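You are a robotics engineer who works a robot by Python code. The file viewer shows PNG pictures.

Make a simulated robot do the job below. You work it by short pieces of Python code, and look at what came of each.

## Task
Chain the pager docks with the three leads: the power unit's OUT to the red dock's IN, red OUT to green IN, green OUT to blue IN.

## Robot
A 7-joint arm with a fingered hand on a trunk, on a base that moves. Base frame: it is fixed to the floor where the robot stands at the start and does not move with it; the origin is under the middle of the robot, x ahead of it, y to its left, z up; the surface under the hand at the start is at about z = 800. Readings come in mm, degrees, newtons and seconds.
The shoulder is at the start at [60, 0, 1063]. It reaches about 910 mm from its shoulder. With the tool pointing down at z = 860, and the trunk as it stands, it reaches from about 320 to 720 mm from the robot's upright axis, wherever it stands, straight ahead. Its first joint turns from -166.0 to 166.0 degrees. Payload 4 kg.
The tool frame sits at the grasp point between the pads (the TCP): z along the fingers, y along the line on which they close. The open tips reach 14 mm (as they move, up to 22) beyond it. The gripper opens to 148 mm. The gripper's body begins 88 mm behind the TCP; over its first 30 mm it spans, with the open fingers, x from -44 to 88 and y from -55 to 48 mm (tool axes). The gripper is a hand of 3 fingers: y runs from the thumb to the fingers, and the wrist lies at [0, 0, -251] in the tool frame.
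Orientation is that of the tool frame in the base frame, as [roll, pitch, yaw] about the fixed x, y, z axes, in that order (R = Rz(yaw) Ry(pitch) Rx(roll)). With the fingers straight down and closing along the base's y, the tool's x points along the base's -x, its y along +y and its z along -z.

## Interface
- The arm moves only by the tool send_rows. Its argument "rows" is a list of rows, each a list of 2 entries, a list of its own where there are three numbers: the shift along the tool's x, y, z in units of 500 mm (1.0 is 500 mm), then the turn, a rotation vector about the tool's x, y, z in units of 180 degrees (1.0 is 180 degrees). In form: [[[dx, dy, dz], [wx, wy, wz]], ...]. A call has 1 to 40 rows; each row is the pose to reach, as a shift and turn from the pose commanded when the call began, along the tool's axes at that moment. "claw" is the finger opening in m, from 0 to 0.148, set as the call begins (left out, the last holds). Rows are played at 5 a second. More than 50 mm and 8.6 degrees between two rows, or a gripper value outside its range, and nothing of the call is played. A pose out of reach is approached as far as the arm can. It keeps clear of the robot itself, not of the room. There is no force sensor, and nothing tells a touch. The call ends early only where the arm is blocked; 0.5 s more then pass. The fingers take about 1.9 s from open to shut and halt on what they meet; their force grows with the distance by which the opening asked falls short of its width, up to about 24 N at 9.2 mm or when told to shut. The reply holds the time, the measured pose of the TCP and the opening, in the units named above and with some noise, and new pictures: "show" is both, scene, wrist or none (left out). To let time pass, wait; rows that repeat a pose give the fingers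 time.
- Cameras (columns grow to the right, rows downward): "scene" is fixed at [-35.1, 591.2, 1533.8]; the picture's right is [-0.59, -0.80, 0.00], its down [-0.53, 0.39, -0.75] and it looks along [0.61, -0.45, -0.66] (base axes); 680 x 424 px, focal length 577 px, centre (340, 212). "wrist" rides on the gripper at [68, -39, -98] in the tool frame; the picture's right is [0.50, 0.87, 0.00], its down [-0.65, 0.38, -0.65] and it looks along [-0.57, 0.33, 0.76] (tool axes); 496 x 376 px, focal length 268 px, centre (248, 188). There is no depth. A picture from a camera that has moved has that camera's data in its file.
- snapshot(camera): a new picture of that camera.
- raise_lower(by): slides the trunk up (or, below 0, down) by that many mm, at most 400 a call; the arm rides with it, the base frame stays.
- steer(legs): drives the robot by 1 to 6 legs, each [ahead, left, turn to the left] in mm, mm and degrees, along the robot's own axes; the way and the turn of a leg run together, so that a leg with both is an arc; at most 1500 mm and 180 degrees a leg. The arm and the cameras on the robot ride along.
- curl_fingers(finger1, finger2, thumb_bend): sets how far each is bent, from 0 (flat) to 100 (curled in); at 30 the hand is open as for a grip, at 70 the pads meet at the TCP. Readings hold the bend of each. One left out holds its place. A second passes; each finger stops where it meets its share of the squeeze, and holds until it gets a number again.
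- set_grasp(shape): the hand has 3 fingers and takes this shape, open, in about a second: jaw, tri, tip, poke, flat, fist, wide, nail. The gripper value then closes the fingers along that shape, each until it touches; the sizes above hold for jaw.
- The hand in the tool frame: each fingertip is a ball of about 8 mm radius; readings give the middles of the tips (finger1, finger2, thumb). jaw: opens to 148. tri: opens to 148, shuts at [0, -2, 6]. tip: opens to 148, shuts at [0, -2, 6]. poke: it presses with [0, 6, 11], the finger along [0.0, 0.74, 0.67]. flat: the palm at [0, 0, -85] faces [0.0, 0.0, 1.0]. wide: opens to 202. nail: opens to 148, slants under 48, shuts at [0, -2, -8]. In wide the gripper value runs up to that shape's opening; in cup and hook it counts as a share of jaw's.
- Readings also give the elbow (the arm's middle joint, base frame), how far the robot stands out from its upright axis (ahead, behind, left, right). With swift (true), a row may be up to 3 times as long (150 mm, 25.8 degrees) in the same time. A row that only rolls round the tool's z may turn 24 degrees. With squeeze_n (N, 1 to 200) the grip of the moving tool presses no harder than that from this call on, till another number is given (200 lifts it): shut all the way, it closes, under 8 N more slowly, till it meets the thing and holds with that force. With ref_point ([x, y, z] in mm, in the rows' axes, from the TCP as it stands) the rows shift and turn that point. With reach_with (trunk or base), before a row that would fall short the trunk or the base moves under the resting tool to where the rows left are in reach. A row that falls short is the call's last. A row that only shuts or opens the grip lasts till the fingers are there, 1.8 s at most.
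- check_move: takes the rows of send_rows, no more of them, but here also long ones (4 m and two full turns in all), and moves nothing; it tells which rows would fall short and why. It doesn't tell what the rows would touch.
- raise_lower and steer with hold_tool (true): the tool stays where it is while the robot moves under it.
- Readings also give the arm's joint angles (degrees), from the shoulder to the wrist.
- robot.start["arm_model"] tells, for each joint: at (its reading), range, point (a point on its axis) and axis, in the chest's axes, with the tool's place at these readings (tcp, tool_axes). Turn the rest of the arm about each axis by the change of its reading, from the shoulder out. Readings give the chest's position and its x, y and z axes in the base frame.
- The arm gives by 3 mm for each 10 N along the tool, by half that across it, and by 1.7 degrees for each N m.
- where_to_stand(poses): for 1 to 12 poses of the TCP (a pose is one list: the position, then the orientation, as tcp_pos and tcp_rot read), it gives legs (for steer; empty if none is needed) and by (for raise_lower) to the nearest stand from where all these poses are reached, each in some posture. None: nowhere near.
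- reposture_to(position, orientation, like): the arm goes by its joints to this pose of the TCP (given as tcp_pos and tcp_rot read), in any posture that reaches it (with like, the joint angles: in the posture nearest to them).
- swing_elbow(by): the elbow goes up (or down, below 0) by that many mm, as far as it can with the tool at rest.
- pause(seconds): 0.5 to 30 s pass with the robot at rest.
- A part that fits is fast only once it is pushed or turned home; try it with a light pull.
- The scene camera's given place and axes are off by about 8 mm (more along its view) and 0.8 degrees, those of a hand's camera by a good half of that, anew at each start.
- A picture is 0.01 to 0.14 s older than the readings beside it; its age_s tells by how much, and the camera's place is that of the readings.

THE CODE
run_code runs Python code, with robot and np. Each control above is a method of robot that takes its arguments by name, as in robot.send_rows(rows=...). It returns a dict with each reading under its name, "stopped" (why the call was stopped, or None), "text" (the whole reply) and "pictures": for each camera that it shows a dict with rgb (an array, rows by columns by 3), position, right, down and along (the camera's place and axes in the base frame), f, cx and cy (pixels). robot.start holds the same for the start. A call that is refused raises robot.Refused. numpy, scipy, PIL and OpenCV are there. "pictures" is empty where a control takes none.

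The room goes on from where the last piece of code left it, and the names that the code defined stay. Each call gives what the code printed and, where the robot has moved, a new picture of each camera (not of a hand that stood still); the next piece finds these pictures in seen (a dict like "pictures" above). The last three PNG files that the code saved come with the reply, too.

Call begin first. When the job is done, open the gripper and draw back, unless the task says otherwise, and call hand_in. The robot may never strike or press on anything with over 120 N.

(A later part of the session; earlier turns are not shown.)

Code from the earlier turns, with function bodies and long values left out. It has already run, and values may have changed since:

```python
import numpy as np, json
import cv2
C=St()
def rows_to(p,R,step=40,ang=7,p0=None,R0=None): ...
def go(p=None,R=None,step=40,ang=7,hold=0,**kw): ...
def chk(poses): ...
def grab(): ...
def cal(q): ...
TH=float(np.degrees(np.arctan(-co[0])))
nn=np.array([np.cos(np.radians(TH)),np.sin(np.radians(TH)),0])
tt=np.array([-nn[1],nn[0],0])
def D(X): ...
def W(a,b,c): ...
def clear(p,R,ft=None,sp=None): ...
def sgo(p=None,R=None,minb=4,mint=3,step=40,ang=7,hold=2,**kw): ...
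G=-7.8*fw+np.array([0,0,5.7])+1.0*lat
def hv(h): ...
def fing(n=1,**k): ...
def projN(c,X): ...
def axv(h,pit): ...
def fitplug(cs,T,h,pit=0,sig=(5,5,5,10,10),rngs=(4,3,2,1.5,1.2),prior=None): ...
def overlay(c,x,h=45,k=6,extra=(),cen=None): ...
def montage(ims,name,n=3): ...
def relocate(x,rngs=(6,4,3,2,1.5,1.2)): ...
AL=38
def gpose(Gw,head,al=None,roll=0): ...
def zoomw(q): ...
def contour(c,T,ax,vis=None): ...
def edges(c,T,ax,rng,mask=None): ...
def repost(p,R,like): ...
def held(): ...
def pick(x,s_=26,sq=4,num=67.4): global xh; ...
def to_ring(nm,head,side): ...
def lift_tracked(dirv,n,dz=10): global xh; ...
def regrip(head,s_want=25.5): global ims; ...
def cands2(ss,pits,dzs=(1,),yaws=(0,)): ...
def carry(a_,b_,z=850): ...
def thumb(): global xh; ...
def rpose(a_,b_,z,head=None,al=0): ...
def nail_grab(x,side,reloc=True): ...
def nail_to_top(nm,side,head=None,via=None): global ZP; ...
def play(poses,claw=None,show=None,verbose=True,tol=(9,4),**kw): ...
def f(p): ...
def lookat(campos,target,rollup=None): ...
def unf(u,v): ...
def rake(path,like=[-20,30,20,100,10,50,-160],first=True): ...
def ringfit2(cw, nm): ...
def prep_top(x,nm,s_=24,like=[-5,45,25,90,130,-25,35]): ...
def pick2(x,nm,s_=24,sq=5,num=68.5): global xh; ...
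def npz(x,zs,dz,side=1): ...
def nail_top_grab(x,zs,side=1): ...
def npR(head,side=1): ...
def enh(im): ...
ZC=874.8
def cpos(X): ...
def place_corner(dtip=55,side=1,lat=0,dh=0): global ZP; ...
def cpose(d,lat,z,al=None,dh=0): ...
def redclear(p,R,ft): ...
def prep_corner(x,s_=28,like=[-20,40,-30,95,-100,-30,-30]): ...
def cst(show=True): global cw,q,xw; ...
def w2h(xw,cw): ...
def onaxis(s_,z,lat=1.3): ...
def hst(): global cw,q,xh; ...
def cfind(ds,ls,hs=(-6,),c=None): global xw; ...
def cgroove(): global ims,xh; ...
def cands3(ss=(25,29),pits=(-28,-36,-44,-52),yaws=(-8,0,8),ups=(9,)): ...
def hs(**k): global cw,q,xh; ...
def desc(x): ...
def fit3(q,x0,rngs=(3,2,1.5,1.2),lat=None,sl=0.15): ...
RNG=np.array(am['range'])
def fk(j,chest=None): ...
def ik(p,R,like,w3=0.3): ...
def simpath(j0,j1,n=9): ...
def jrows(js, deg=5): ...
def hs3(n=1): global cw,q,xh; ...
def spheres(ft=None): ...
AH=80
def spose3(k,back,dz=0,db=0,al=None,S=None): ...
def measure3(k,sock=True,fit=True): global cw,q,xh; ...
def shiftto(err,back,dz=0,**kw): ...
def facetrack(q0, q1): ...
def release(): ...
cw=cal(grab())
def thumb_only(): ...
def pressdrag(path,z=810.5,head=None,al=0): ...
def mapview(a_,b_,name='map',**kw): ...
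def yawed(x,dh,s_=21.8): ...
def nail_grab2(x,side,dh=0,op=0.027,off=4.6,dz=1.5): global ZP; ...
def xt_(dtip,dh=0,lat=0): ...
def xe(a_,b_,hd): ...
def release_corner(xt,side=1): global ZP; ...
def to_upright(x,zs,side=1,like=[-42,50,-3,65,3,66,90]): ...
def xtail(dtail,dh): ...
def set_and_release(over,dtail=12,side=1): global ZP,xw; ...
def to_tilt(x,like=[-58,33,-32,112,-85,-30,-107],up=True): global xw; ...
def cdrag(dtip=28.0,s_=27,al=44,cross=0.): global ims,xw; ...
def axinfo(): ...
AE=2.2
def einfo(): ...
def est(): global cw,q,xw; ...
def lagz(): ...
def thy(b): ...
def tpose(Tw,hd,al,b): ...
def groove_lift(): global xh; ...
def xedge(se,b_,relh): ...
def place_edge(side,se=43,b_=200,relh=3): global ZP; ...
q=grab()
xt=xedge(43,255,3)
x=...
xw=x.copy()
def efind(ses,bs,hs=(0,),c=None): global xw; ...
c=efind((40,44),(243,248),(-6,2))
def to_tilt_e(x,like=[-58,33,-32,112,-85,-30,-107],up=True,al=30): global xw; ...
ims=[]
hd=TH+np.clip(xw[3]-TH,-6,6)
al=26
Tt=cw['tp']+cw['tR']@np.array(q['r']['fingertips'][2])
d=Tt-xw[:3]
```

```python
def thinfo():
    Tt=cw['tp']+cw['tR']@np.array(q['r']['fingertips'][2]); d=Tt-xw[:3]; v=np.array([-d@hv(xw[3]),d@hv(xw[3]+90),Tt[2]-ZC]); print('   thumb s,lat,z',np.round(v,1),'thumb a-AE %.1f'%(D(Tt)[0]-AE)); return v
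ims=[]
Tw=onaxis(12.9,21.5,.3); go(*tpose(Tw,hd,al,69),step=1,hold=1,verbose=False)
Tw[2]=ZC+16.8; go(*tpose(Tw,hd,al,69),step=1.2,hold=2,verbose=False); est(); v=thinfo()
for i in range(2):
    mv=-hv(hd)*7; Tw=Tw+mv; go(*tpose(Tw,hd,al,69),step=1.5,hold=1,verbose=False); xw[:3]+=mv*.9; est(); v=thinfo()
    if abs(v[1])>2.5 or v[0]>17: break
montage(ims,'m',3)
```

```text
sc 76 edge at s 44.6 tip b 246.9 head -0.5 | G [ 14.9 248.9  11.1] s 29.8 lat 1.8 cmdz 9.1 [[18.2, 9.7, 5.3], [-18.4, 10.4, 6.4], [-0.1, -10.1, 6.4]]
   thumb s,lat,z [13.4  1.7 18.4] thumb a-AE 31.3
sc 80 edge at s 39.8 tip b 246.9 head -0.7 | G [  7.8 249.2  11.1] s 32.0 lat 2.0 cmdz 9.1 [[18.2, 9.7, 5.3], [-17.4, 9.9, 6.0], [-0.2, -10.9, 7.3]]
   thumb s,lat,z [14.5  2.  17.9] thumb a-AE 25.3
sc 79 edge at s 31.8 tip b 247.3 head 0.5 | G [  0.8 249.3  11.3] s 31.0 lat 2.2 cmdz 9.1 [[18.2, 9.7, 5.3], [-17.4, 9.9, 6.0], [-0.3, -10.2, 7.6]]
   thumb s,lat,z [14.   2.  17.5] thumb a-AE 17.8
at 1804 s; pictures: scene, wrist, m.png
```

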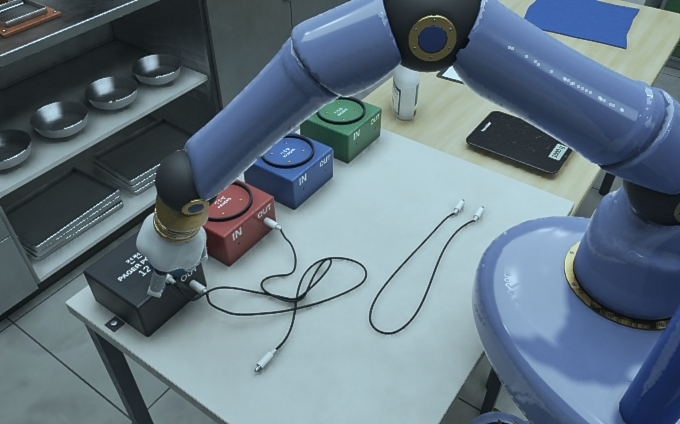

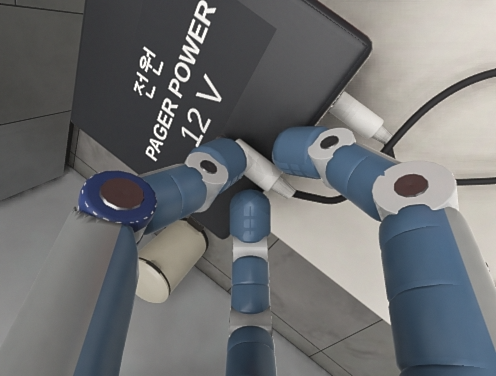

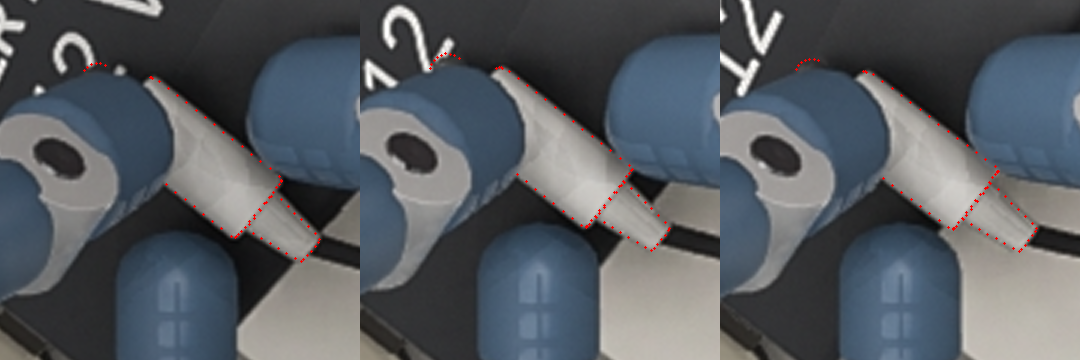

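```python
ims=[]
fing(1,finger1=64.8,finger2=64.8)
Tw[2]=ZC+21.3; go(*tpose(Tw,hd,al,69),step=1.2,hold=2,verbose=False); est(); v=thinfo()
Tw=Tw+hv(xw[3])*(v[0]-10.3)-hv(xw[3]+90)*(v[1]-1.1); go(*tpose(Tw,hd,al,69),step=1.2,hold=2,verbose=False); est(); v=thinfo()
montage(ims,'m',3)
```

```text
fingers [64.0, 64.0, 70.0] [[15.6, 9.6, 7.0], [-15.7, 8.5, 5.1], [-0.3, -10.2, 7.6]] 11.0
sc 67 edge at s 30.6 tip b 248.5 head 2.7 | G [  0.4 249.   14. ] s 30.1 lat 2.0 cmdz 13.6 [[16.6, 10.5, 6.2], [-15.7, 8.5, 5.1], [0.3, -10.4, 5.9]]
   thumb s,lat,z [13.7  0.6 21.7] thumb a-AE 16.9
sc 69 edge at s 30.9 tip b 248.5 head 2.4 | G [  3.8 249.7  14.2] s 27.0 lat 2.4 cmdz 13.6 [[16.6, 10.5, 6.2], [-15.7, 8.5, 5.1], [0.3, -10.4, 5.9]]
   thumb s,lat,z [10.6  1.1 22. ] thumb a-AE 20.2
at 1808 s; pictures: scene, wrist, m.png
```

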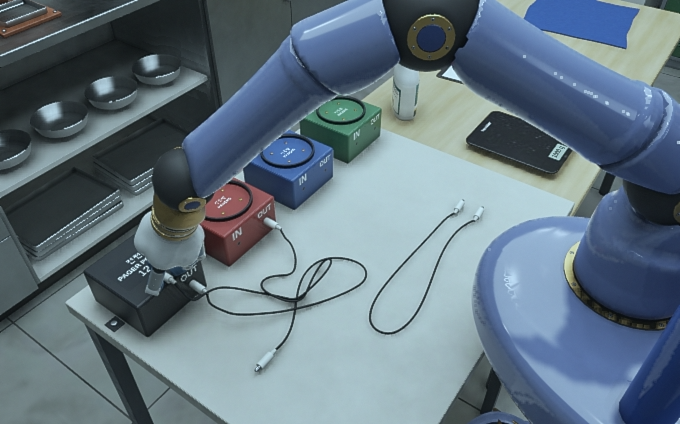

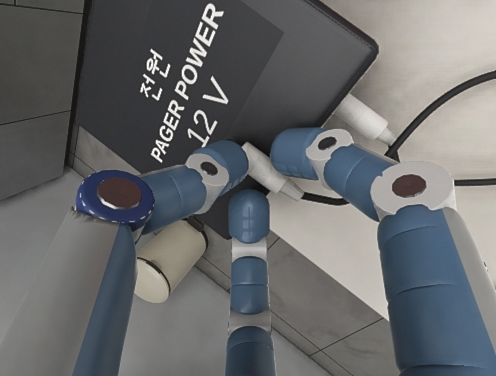

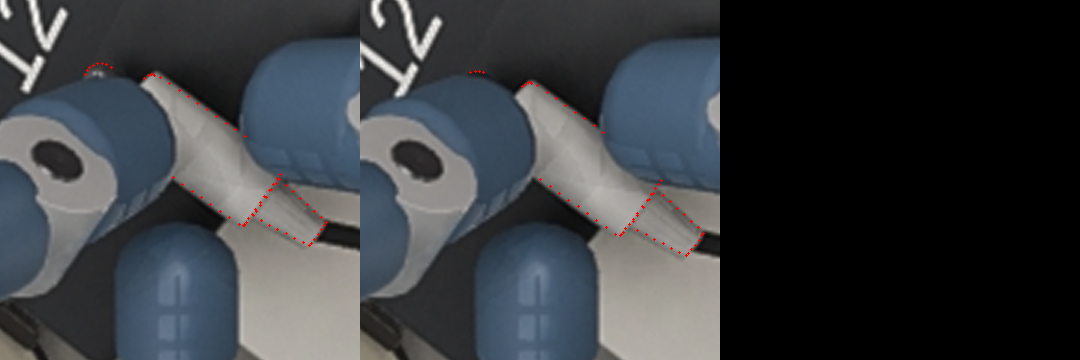

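```python
ims=[]
Tw=Tw-hv(hd)*0.5; Tw[2]=ZC+16.8; go(*tpose(Tw,hd,al,69),step=1.2,hold=2,verbose=False); fing(1,finger1=63.5,finger2=63.5); est(); v=thinfo()
for i in range(3):
    dd=min(6.5,einfo()[0]-17.5)
    if dd<0.8 or abs(v[1]-1.2)>2.2 or v[0]>14.5: break
    mv=-hv(hd)*dd; Tw=Tw+mv; go(*tpose(Tw,hd,al,69),step=1.5,hold=1,verbose=False); xw[:3]+=mv*.9; est(); v=thinfo()
montage(ims,'m',4)
```

```text
fingers [63.0, 63.0, 68.0] [[17.9, 8.6, 6.5], [-17.6, 9.6, 5.7], [0.2, -10.8, 4.9]] 11.9
sc 67 edge at s 30.7 tip b 247.8 head 2.3 | G [  3.8 248.6  12. ] s 26.8 lat 1.9 cmdz 9.1 [[17.3, 9.9, 6.1], [-18.8, 11.3, 5.7], [-0.3, -10.5, 6.1]]
   thumb s,lat,z [10.2  1.2 19.6] thumb a-AE 20.4
sc 34 edge at s 26.3 tip b 248.3 head 3.4 | G [ -1.7 249.9  10.4] s 27.8 lat 3.3 cmdz 9.1 [[18.3, 9.4, 6.0], [-16.6, 11.1, 5.6], [-0.2, -8.7, 5.4]]
   thumb s,lat,z [13.2  2.3 18. ] thumb a-AE 13.0
sc 75 edge at s 21.3 tip b 247.9 head 2.5 | G [ -9.3 250.1   8.8] s 30.5 lat 3.5 cmdz 9.1 [[18.3, 9.3, 6.0], [-18.0, 10.4, 6.1], [0.1, -11.3, 5.6]]
   thumb s,lat,z [13.4  2.3 17.3] thumb a-AE 7.8
sc 71 edge at s 17.4 tip b 247.7 head 1.4 | G [-12.1 249.7  10.3] s 29.5 lat 2.7 cmdz 9.1 [[18.3, 9.3, 6.0], [-18.0, 10.4, 6.1], [-1.0, -8.8, 6.3]]
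   thumb s,lat,z [14.3  3.  17. ] thumb a-AE 3.1
at 1819 s; pictures: scene, wrist, m.png
```

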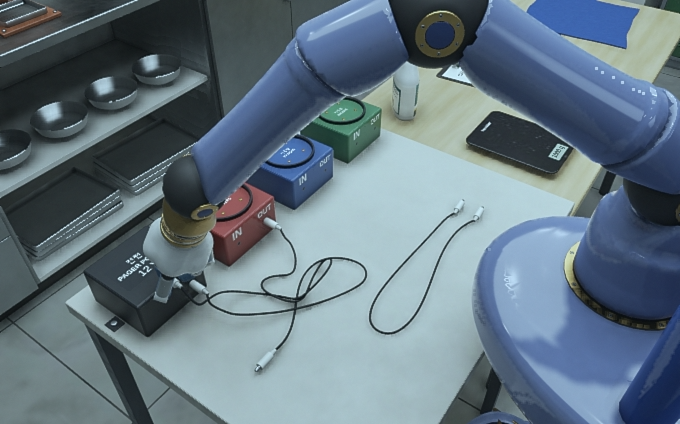

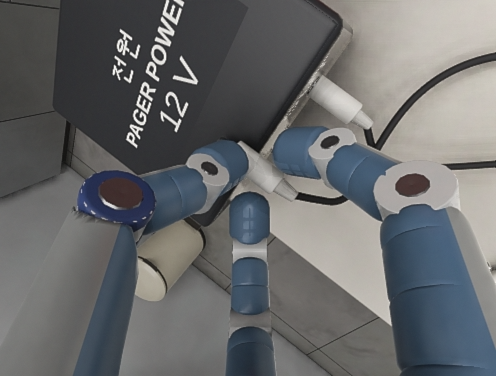

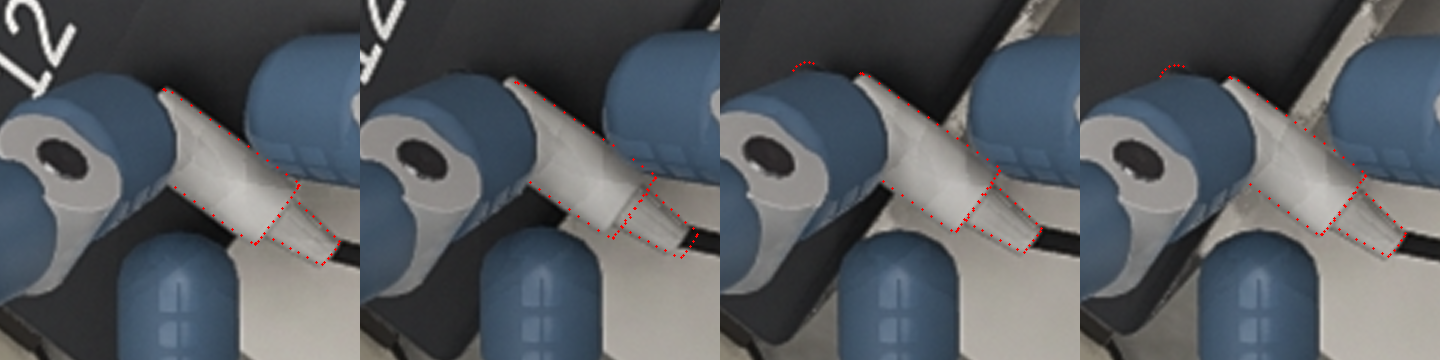

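```python
ims=[]
for al,b_,dl in ((32,68.2,-.6),(38,67.2,-.6),(43,66.3,-.3)):
    Tw=Tw+tt*dl
    robot.curl_fingers(thumb_bend=b_+.3)
    go(*tpose(Tw,hd,al,b_),step=1.5,ang=2,hold=1,verbose=False); est(); v=thinfo()
    if abs(v[1]-1.2)>3 : break
montage(ims,'m',4)
```

```text
sc 68 edge at s 17.1 tip b 248.2 head 3.8 | G [-13.2 248.8   8.2] s 30.3 lat 2.5 cmdz 6.6 [[18.3, 9.3, 6.0], [-18.0, 10.4, 6.1], [-0.2, -12.7, 5.8]]
   thumb s,lat,z [12.9  1.2 19. ] thumb a-AE 4.2
sc 86 edge at s 16.7 tip b 248.3 head 4.3 | G [-13.6 249.2   4.6] s 30.1 lat 3.2 cmdz 3.9 [[18.3, 9.3, 6.0], [-18.0, 10.4, 6.1], [0.3, -14.2, 6.0]]
   thumb s,lat,z [12.7  1.1 18. ] thumb a-AE 3.9
sc 94 edge at s 16.8 tip b 248.2 head 4.6 | G [-13.5 248.5   2.7] s 30.1 lat 2.7 cmdz 1.2 [[18.3, 9.3, 6.0], [-18.0, 10.4, 6.1], [-0.6, -16.0, 6.1]]
   thumb s,lat,z [12.5  1.6 18.7] thumb a-AE 4.2
at 1828 s; pictures: scene, wrist, m.png
```

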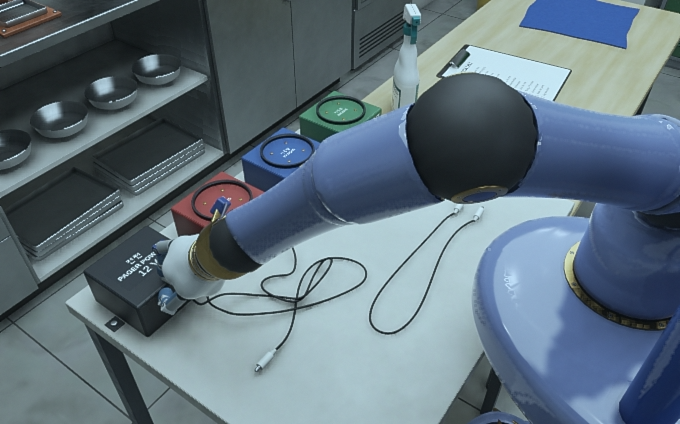

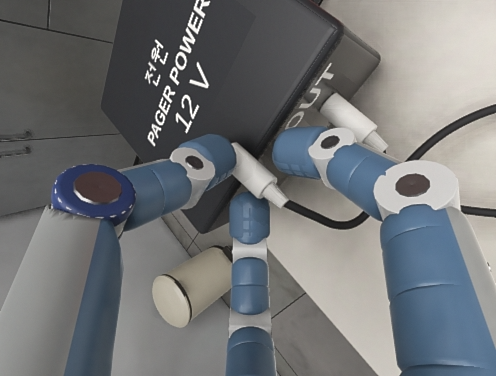

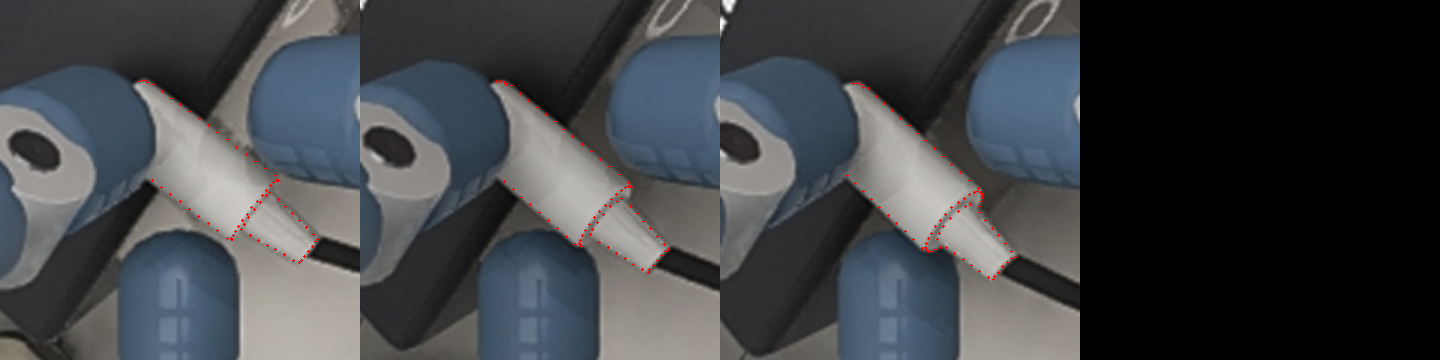

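```python
ims=[]
al,b_=45,65.5; hd=TH+2
robot.curl_fingers(thumb_bend=b_+.3)
go(*tpose(Tw,hd,al,b_),step=1.5,ang=2,hold=1,verbose=False); est(); v=thinfo(); print(q['r']['joint angles'])
xh=w2h(xw,cw)
for b in (65.5,66.5,67.4): fing(1,finger1=b,finger2=b)
hs3(1)
montage(ims,'m',4)
```

```text
sc 94 edge at s 16.3 tip b 248.1 head 5.4 | G [-14.6 247.   -0.1] s 30.8 lat 1.9 cmdz -0.5 [[18.3, 9.3, 6.0], [-18.0, 10.4, 6.1], [-0.1, -18.0, 6.2]]
   thumb s,lat,z [12.2  0.8 17.7] thumb a-AE 4.0
[-88.9, 63.2, -45.1, 100.2, -36.7, -6.5, -87.4]
fingers [65.0, 65.0, 65.0] [[15.1, 9.3, 6.3], [-14.6, 9.2, 5.3], [0.2, -17.4, 6.3]] 14.8
fingers [66.0, 66.0, 65.0] [[12.5, 6.2, 6.2], [-13.1, 8.0, 5.2], [0.2, -17.4, 6.3]] 13.1
fingers [67.0, 67.0, 65.0] [[12.4, 6.9, 5.9], [-11.8, 7.0, 6.2], [0.2, -17.4, 6.3]] 11.7
score 70 s 31.8 lat -0.7 up 4.8 yaw 1.8 pitch -5.7 [[12.4, 6.9, 5.9], [-11.8, 7.0, 6.2], [0.2, -17.4, 6.3]]
at 1834 s; pictures: scene, wrist, m.png
```

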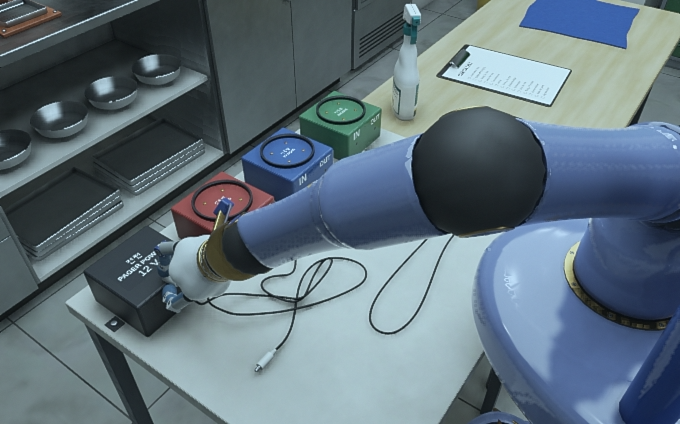

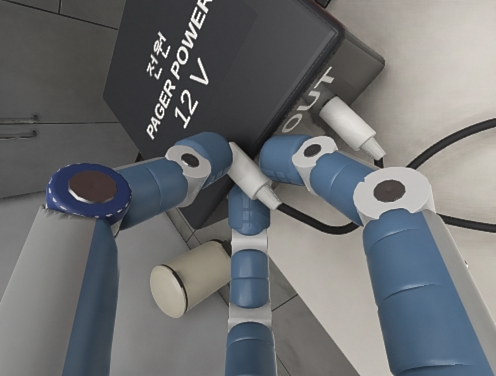

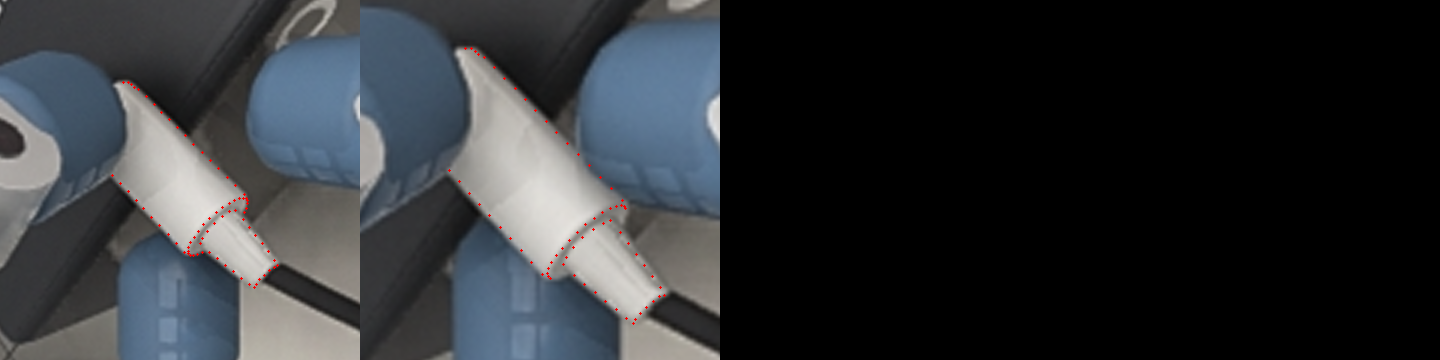

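```python
def okgrip(up=3.0):
    ft=np.array(q['r']['fingertips']); s_,la,u_=desc(xh)
    ok=abs(ft[0,0])<=13.6 and abs(ft[1,0])<=13.6 and u_>=up and s_<34.5
    if not ok: print('CHECK FAILED')
    return ok
ims=[]
go(C.p+[0,0,2.5],step=1,hold=1,verbose=False,squeeze_n=3); fing(1,thumb_bend=66.3); hs3(2)
if okgrip():
    go(C.p+[0,0,2.5],step=1,hold=1,verbose=False); fing(1,thumb_bend=67); fing(1,finger1=67.8,finger2=67.8); hs3(2)
montage(ims,'m',4)
```

```text
fingers [67.0, 66.0, 66.0] [[12.2, 6.0, 6.5], [-12.9, 5.5, 5.5], [-0.3, -16.6, 6.3]] 10.3
score 86 s 31.9 lat -0.4 up 3.7 yaw 0.6 pitch -10.8 [[11.4, 6.9, 6.4], [-12.0, 8.2, 5.7], [0.1, -14.8, 5.8]]
fingers [67.0, 67.0, 67.0] [[11.9, 6.5, 6.4], [-13.1, 5.9, 6.6], [0.1, -15.7, 6.3]] 9.2
fingers [66.0, 67.0, 67.0] [[13.4, 8.4, 5.3], [-12.0, 6.4, 6.5], [0.4, -13.2, 5.7]] 9.8
score 85 s 31.3 lat -1.0 up 2.7 yaw 1.6 pitch -13.5 [[13.4, 8.4, 5.3], [-12.0, 6.4, 6.5], [0.4, -13.2, 5.7]]
at 1840 s; pictures: scene, wrist, m.png
```

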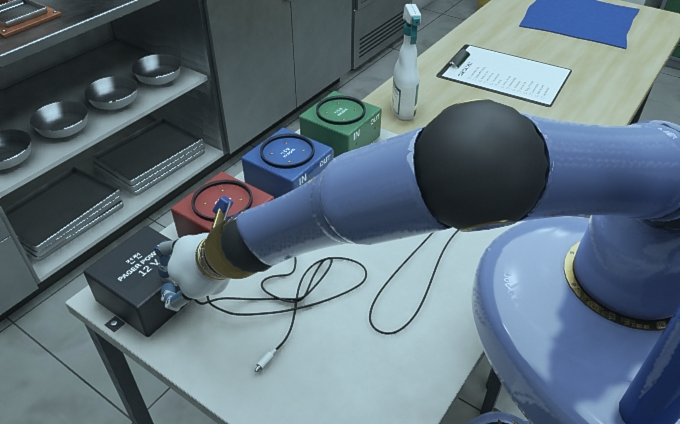

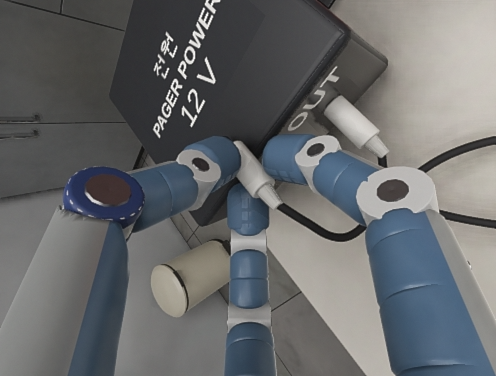

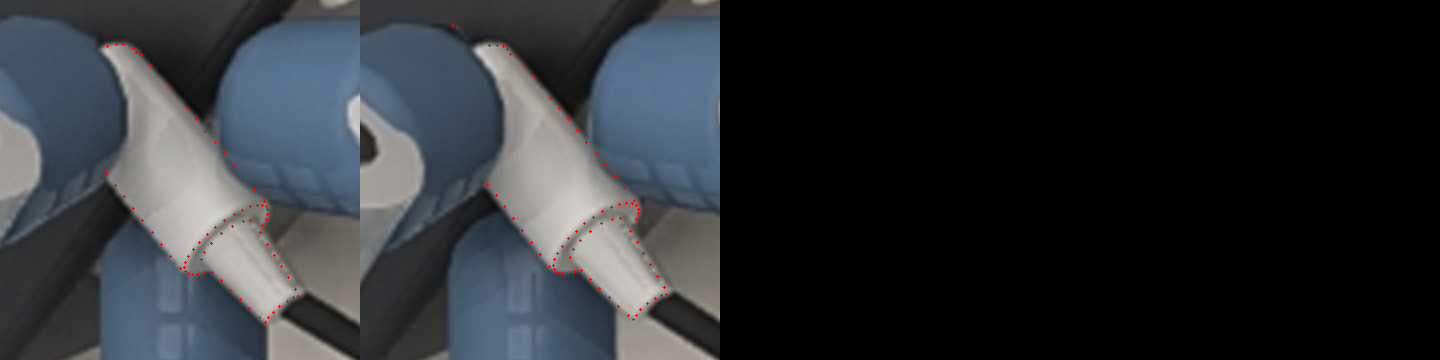

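```python
ims=[]
go(hold=0,verbose=False,squeeze_n=6); fing(2,finger1=68.5,finger2=68.5); hs3(2)
go(C.p+[0,0,2.5],step=1,hold=1,verbose=False); hs3(2)
montage(ims,'m',4)
```

```text
fingers [67.0, 68.0, 67.0] [[13.2, 4.5, 7.3], [-9.5, 6.8, 6.3], [-0.3, -15.2, 7.2]] 9.1
score 84 s 32.3 lat -1.2 up 3.7 yaw 3.3 pitch -16.2 [[12.8, 5.9, 6.1], [-9.5, 6.8, 6.3], [-0.3, -15.2, 7.2]]
score 85 s 32.0 lat -1.3 up 3.9 yaw 3.4 pitch -20.4 [[12.8, 5.9, 6.1], [-9.5, 6.8, 6.3], [-0.2, -14.0, 7.1]]
at 1844 s; pictures: scene, wrist, m.png
```

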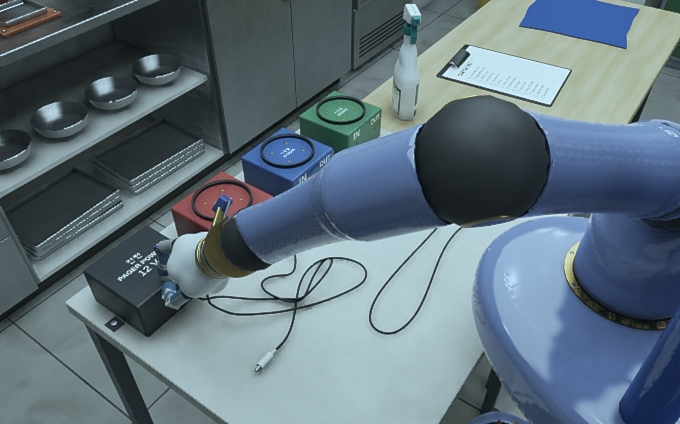

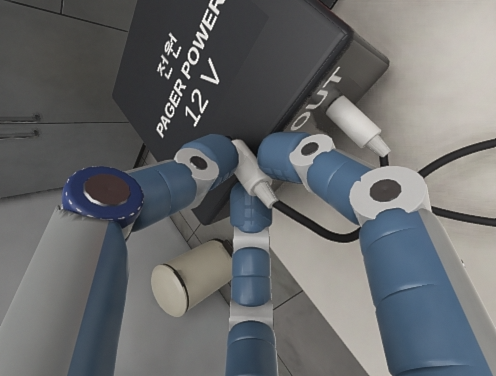

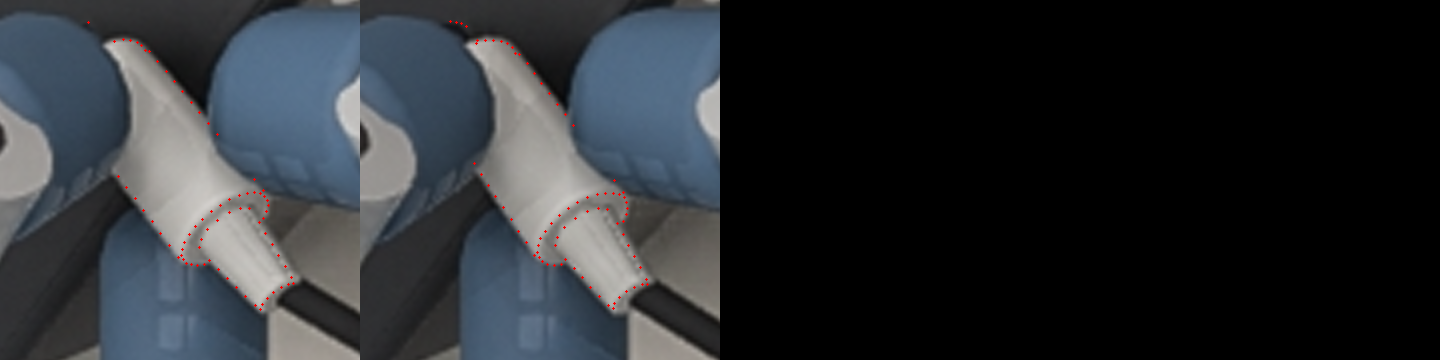

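```python
ims=[]
go(C.p+[0,0,5],step=1.5,hold=1,verbose=False); hs3(2)
if okgrip(2.5):
    go(C.p+[0,0,6]+nn*6,step=2,hold=1,verbose=False); hs3(2)
    if okgrip(2.5):
        go(C.p+[0,0,5]+nn*20,step=3,hold=1,verbose=False); hs3(1); print(D(C.p+C.R@G)-[AE,0,ZC])
montage(ims,'m',4)
```

```text
score 86 s 32.1 lat -1.3 up 3.9 yaw 3.0 pitch -20.1 [[12.8, 5.9, 6.1], [-9.5, 6.8, 6.3], [-0.2, -14.0, 7.1]]
score 87 s 32.1 lat -1.3 up 3.9 yaw 3.0 pitch -20.0 [[12.8, 5.9, 6.1], [-9.5, 6.8, 6.3], [-0.2, -14.0, 7.1]]
score 82 s 32.0 lat -1.3 up 3.9 yaw 3.2 pitch -20.4 [[12.8, 5.9, 6.1], [-9.5, 6.8, 6.3], [-0.2, -14.0, 7.1]]
[ 11.81 247.14  22.98]
at 1849 s; pictures: scene, wrist, m.png
```

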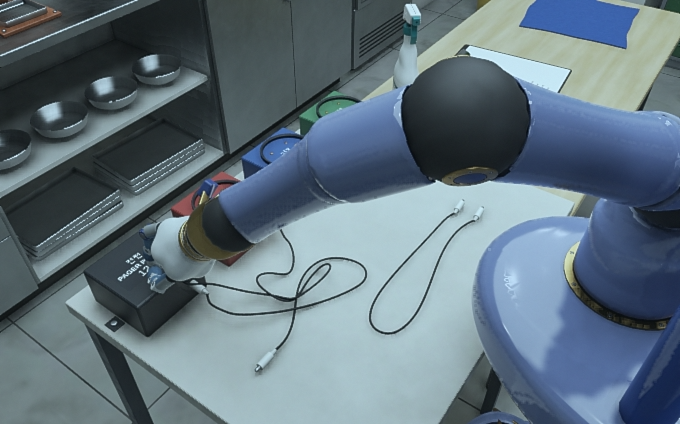

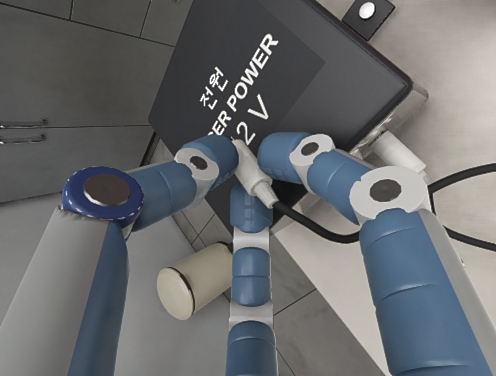

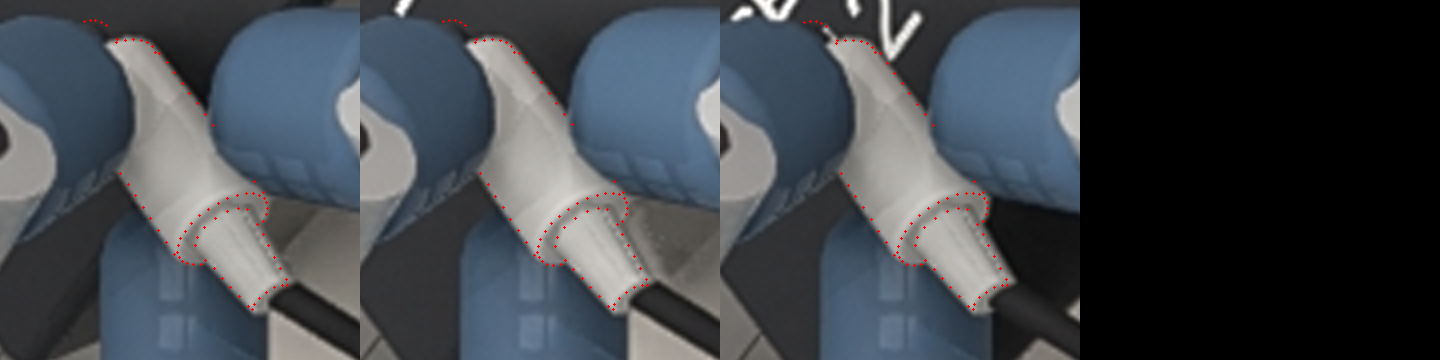

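```python
ims=[]
go(C.p+[0,0,4]+nn*4,step=2,hold=1,verbose=False,squeeze_n=5)
fing(1,thumb_bend=68.2); hs3(2)
if okgrip(2.5):
    fing(1,thumb_bend=69.3); hs3(2)
    if okgrip(2.5):
        go(claw=0,squeeze_n=5,hold=5,verbose=False); hs3(2); hs3(2)
montage(ims,'m',4)
```

```text
fingers [66.0, 67.0, 68.0] [[12.9, 6.7, 6.8], [-10.4, 7.9, 7.4], [0.0, -11.7, 5.9]] 7.6
score 78 s 32.7 lat -1.1 up 1.2 yaw 3.1 pitch -24.7 [[12.9, 6.7, 6.8], [-10.4, 7.9, 7.4], [0.0, -11.7, 5.9]]
CHECK FAILED
at 1851 s; pictures: scene, wrist, m.png
```

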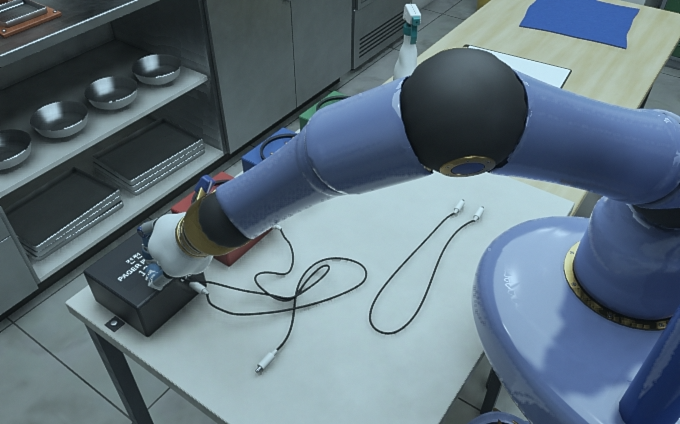

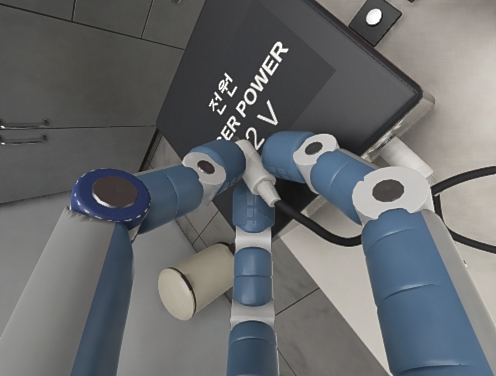

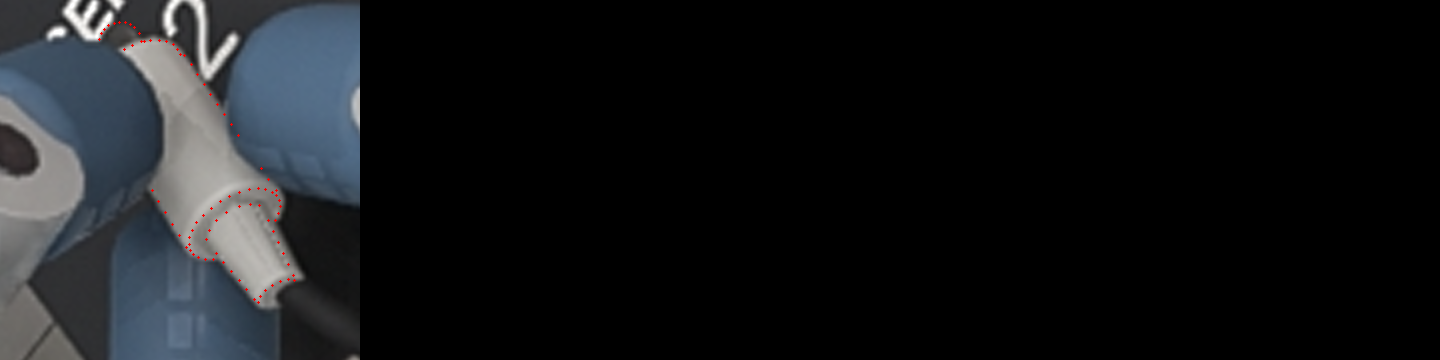

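```python
ims=[]
go(claw=0,squeeze_n=5,hold=5,verbose=False); hs3(2); robot.pause(seconds=1); hs3(2)
montage(ims,'m',4)
```

```text
score 80 s 32.2 lat -1.1 up 3.2 yaw 2.0 pitch -28.6 [[12.0, 6.1, 6.9], [-9.7, 7.4, 6.8], [0.0, -11.7, 5.9]]
score 77 s 32.5 lat -1.0 up 2.6 yaw 2.0 pitch -27.7 [[12.0, 6.1, 6.9], [-10.1, 6.3, 6.7], [0.0, -11.7, 5.9]]
at 1854 s; pictures: scene, wrist, m.png
```

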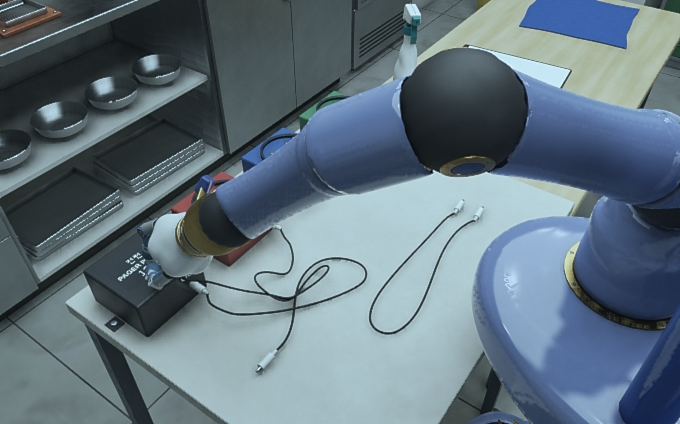

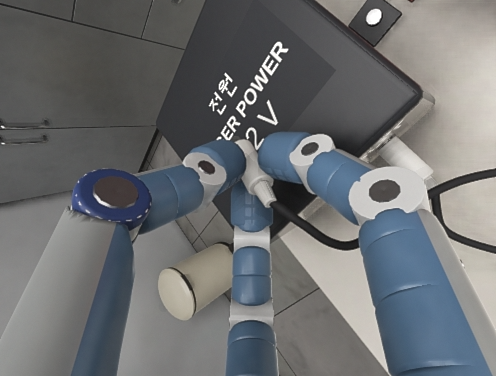

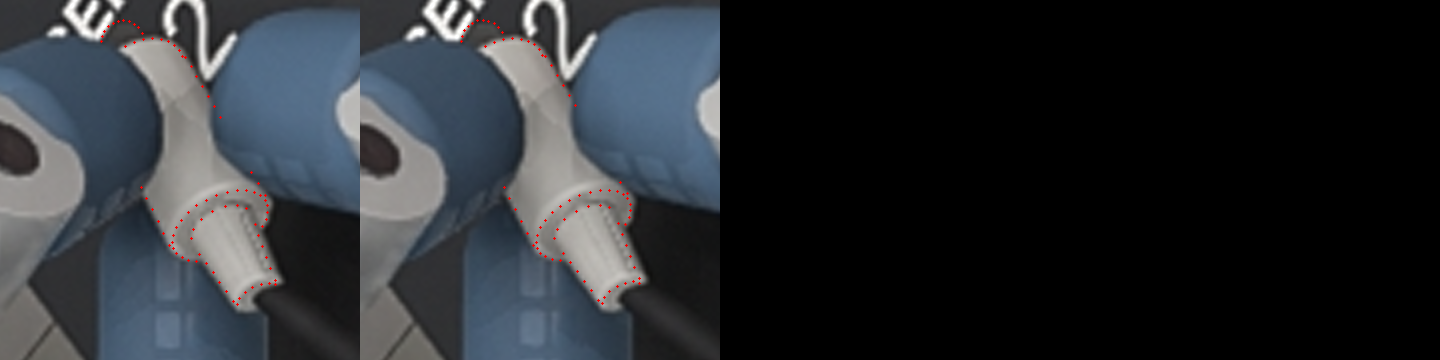

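```python
print(AL,AH)
k='gI'
for al_ in (68,74,80):
    print(al_,clear(*spose3(k,0,al=al_),q['r']['fingertips']),clear(*spose3(k,-8,al=al_),q['r']['fingertips']))
```

```text
38 80
68 ((np.float64(16.1), 'f270-box3'), (np.float64(21.5), 'f30')) ((np.float64(8.1), 'f270-box3'), (np.float64(21.5), 'f30'))
74 ((np.float64(17.5), 'f270-box3'), (np.float64(15.0), 'f30')) ((np.float64(9.5), 'f270-box3'), (np.float64(15.0), 'f30'))
80 ((np.float64(18.5), 'f270-box3'), (np.float64(5.2), 'palm')) ((np.float64(10.5), 'f270-box3'), (np.float64(5.2), 'palm'))
at 1854 s; pictures: none, as the robot has not moved
```

```python
AH=68
ws=[gpose(W(-45,225,915),TH+2,52),gpose(W(-80,90,905),TH,64),gpose(W(-85,-100,900),TH,66),spose3(k,50,dz=25),spose3(k,32,dz=2),spose3(k,-8),spose3(k,-8,al=80)]
j=C.last['joint angles']; print(j,RNG.tolist())
for w in ws:
    j,e=ik(*w,j); print(j,e,np.round(fk(j)[2]))
r=chk(ws)
```

```text
[-80.6, 58.0, -38.2, 94.9, -42.2, -0.5, -90.3] [[-164.0, 164.0], [-84.0, 118.0], [-147.0, 147.0], [2.0, 147.0], [-164.0, 164.0], [-115.0, 115.0], [-172.0, 172.0]]
[ -90.   52.  -39.  114.   32.  -18. -161.] 0.0 [ 168.  283. 1333.]
[ -85.   59.  -39.  136.   21.  -53. -143.] 0.0 [ 194.  300. 1297.]
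[ -48.   63.  -39.  142.   -6.  -84. -144.] 0.0 [ 371.  217. 1276.]
[ -19.   73.  -39.  126.  -22.  -92. -148.] 0.0 [ 464.   86. 1220.]
[ -20.   77.  -39.  120.  -18.  -90. -146.] 0.0 [ 467.   93. 1196.]
[ -22.   77.  -39.  114.  -17.  -83. -143.] 0.0 [ 463.  104. 1196.]
[ -23.   88.  -39.  109.   -3.  -96. -141.] 0.0 [ 464.  111. 1132.]
every row is in reach
fingertips at the last pose, as now bent (base frame): [[727.0, -38.0, 830.0], [721.0, -17.0, 829.0], [726.0, -26.0, 847.0]]
at 1854 s; pictures: scene, wrist
```

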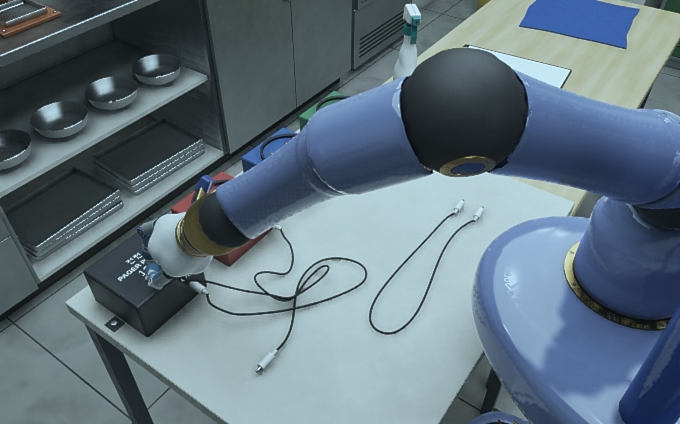

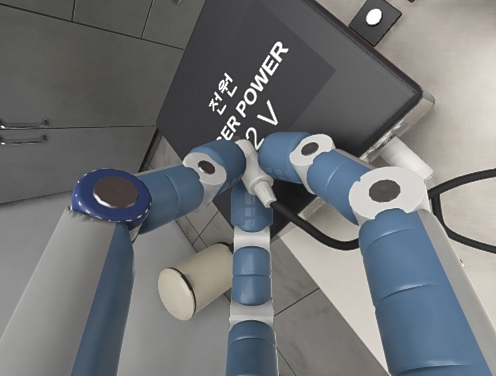

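```python
def trace(ws,step=25,ang=4):
    j=np.array(C.last['joint angles']); p0,R0=C.p,C.R
    for w in ws:
        for p,R in rows_to(*w,step,ang,p0,R0): j,e=ik(p,R,j); print(j,e,end=' | ')
        print(); p0,R0=w
ws=[gpose(W(5,240,912),TH-1,56),gpose(W(-50,170,915),TH-2,64),gpose(W(-75,60,905),TH,66)]
trace(ws)
ims=[]
r=sgo(*ws[0],step=6,ang=2.5,hold=1); print(r['joint angles']); hs3(2); montage(ims,'m',4)
```

```text
[ -83.   58.  -39.   98.   36.   -6. -166.] 0.0 | [ -85.   59.  -39.  101.   45.  -11. -172.] 0.0 | [ -87.   60.  -40.  103.   48.  -16. -172.] 0.0 | 
[ -89.   59.  -40.  108.   42.  -21. -165.] 0.0 | [ -90.   58.  -40.  114.   39.  -26. -161.] 0.0 | [ -91.   58.  -40.  118.   38.  -31. -157.] 0.0 | [ -92.   58.  -40.  123.   37.  -36. -154.] 0.0 | 
[ -91.   59.  -40.  126.   32.  -40. -150.] 0.0 | [ -89.   59.  -40.  130.   28.  -45. -147.] 0.0 | [ -87.   60.  -40.  133.   24.  -49. -144.] 0.0 | [ -85.   61.  -40.  135.   21.  -54. -141.] 0.0 | [ -82.   62.  -40.  138.   18.  -59. -139.] 0.0 | 
clear (np.float64(19.9), 'f150-box0') (np.float64(94.9), 'f150')
t 1855.5 tcp [591.6, 451.3, 922.2] [-124.1, 0.0, -72.3] err [ 1.16 -0.37  0.55] [-0.03  0.1   0.12] gap 6.3 bend [67.0, 68.0, 68.0]
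[-99.8, 73.2, -60.0, 102.7, -26.5, -10.8, -82.4]
score 71 s 32.7 lat -1.0 up 2.4 yaw 1.0 pitch -28.8 [[12.0, 6.1, 6.9], [-10.1, 6.3, 6.7], [0.0, -11.7, 5.9]]
at 1856 s; pictures: scene, wrist, m.png
```

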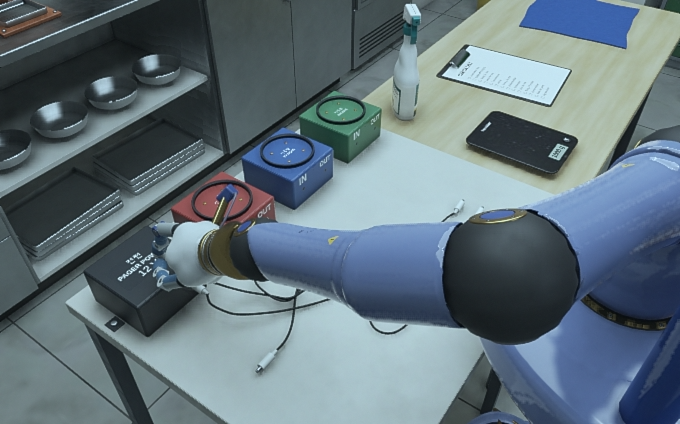

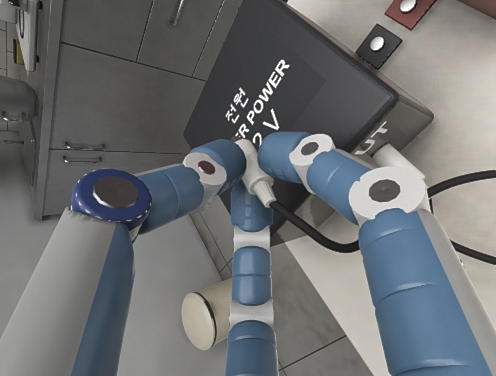

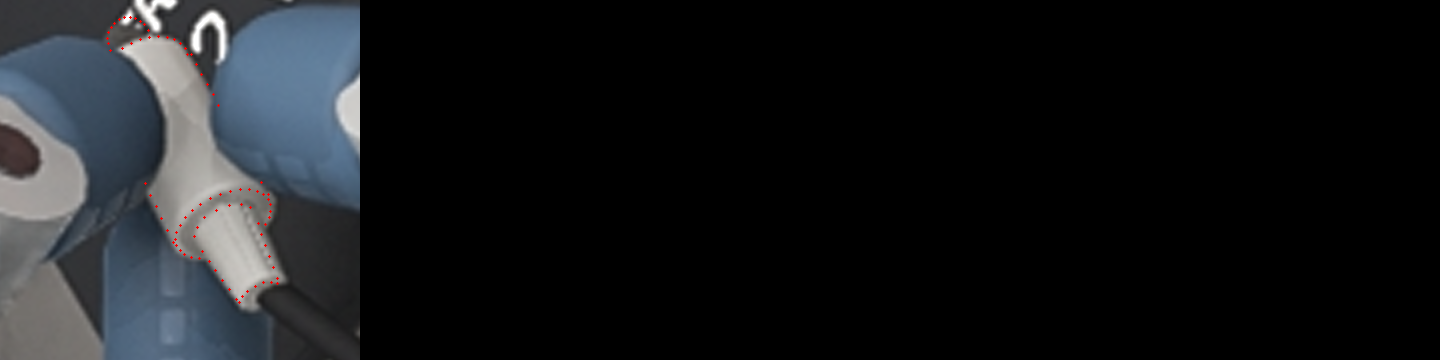

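```python
ims=[]
for w in ws[1:]:
    r=sgo(*w,step=8,ang=2.5,hold=0); print(r['joint angles'],r['elbow']); hs3(1)
montage(ims,'m',4)
```

```text
clear (np.float64(28.5), 'f30-box0') (np.float64(101.7), 'f30')
t 1859.2 tcp [559.3, 367.3, 925.8] [-116.1, -0.1, -73.4] err [-0.02 -0.12  1.29] [-0.12  0.07  0.02] gap 6.5 bend [67.0, 68.0, 68.0]
[-108.4, 76.3, -60.3, 122.9, 10.5, -25.6, -110.5] [68.2, 320.3, 1211.9]
score 70 s 32.4 lat -0.8 up 2.3 yaw 0.4 pitch -29.8 [[12.0, 7.4, 6.2], [-10.1, 6.3, 6.7], [-0.7, -10.3, 5.5]]
clear (np.float64(53.9), 'f30-box1') (np.float64(91.6), 'f30')
t 1863.1 tcp [572.2, 255.1, 915.9] [-114.0, 0.2, -71.4] err [1.82 0.08 1.46] [0.19 0.06 0.02] gap 6.7 bend [66.0, 68.0, 68.0]
[-99.8, 81.2, -57.9, 137.6, 8.8, -52.4, -107.4] [117.9, 334.4, 1179.8]
score 82 s 32.1 lat -1.4 up 2.4 yaw 2.1 pitch -31.2 [[13.3, 7.5, 7.2], [-8.9, 8.4, 6.1], [-0.7, -10.3, 5.5]]
at 1863 s; pictures: scene, wrist, m.png
```

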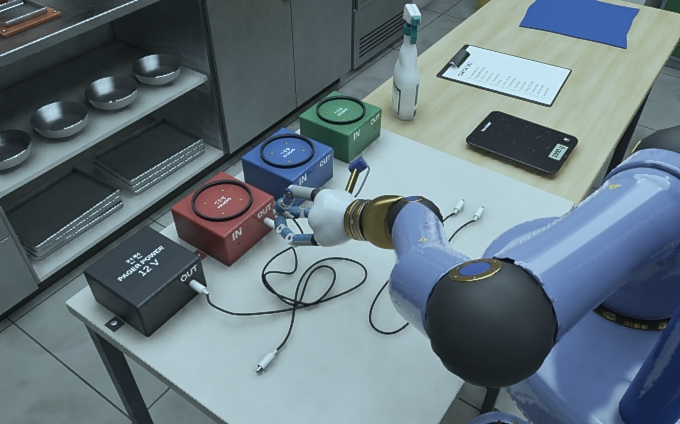

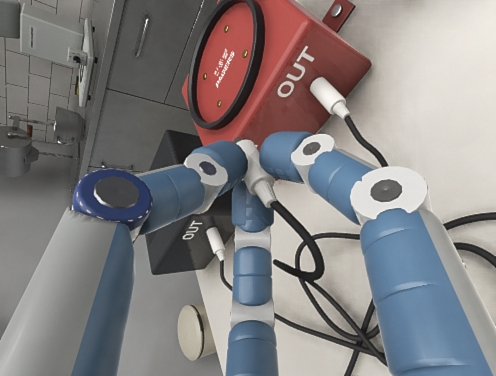

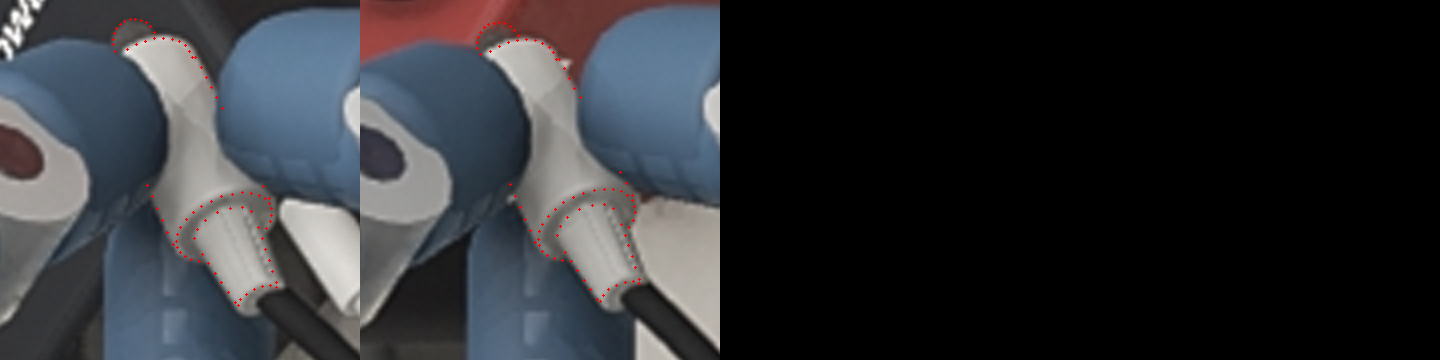

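```python
ims=[]; AH=70
for w in [gpose(W(-80,-60,892),TH,68),gpose(W(-82,-160,880),TH,69)]:
    r=sgo(*w,step=10,ang=2.5,hold=0); print(r['joint angles'],r['elbow']); hs3(1)
montage(ims,'m',4)
```

```text
clear (np.float64(68.0), 'f30-box1') (np.float64(77.5), 'f30')
t 1866.6 tcp [603.4, 138.7, 902.8] [-111.9, 0.0, -71.4] err [-0.16 -0.88  1.43] [ 0.03 -0.09  0.02] gap 7.0 bend [66.0, 68.0, 68.0]
[-81.4, 93.5, -57.3, 140.8, 9.0, -77.7, -103.8] [226.3, 325.3, 1106.2]
score 77 s 32.2 lat -0.8 up 2.0 yaw 1.1 pitch -31.9 [[11.8, 6.8, 6.9], [-10.0, 8.3, 5.9], [-0.7, -10.3, 5.5]]
clear (np.float64(68.2), 'f270-box2') (np.float64(66.0), 'f30')
t 1869.7 tcp [634.2, 44.1, 889.8] [-111.0, 0.2, -71.3] err [0.83 0.   0.48] [0.19 0.06 0.12] gap 7.7 bend [67.0, 68.0, 68.0]
[-62.8, 103.6, -60.8, 135.5, 8.7, -93.6, -101.4] [323.0, 273.0, 1049.6]
score 75 s 31.4 lat -1.1 up 4.1 yaw -1.6 pitch -34.9 [[12.6, 5.8, 6.1], [-9.4, 6.3, 5.9], [-0.7, -10.3, 5.5]]
at 1870 s; pictures: scene, wrist, m.png
```

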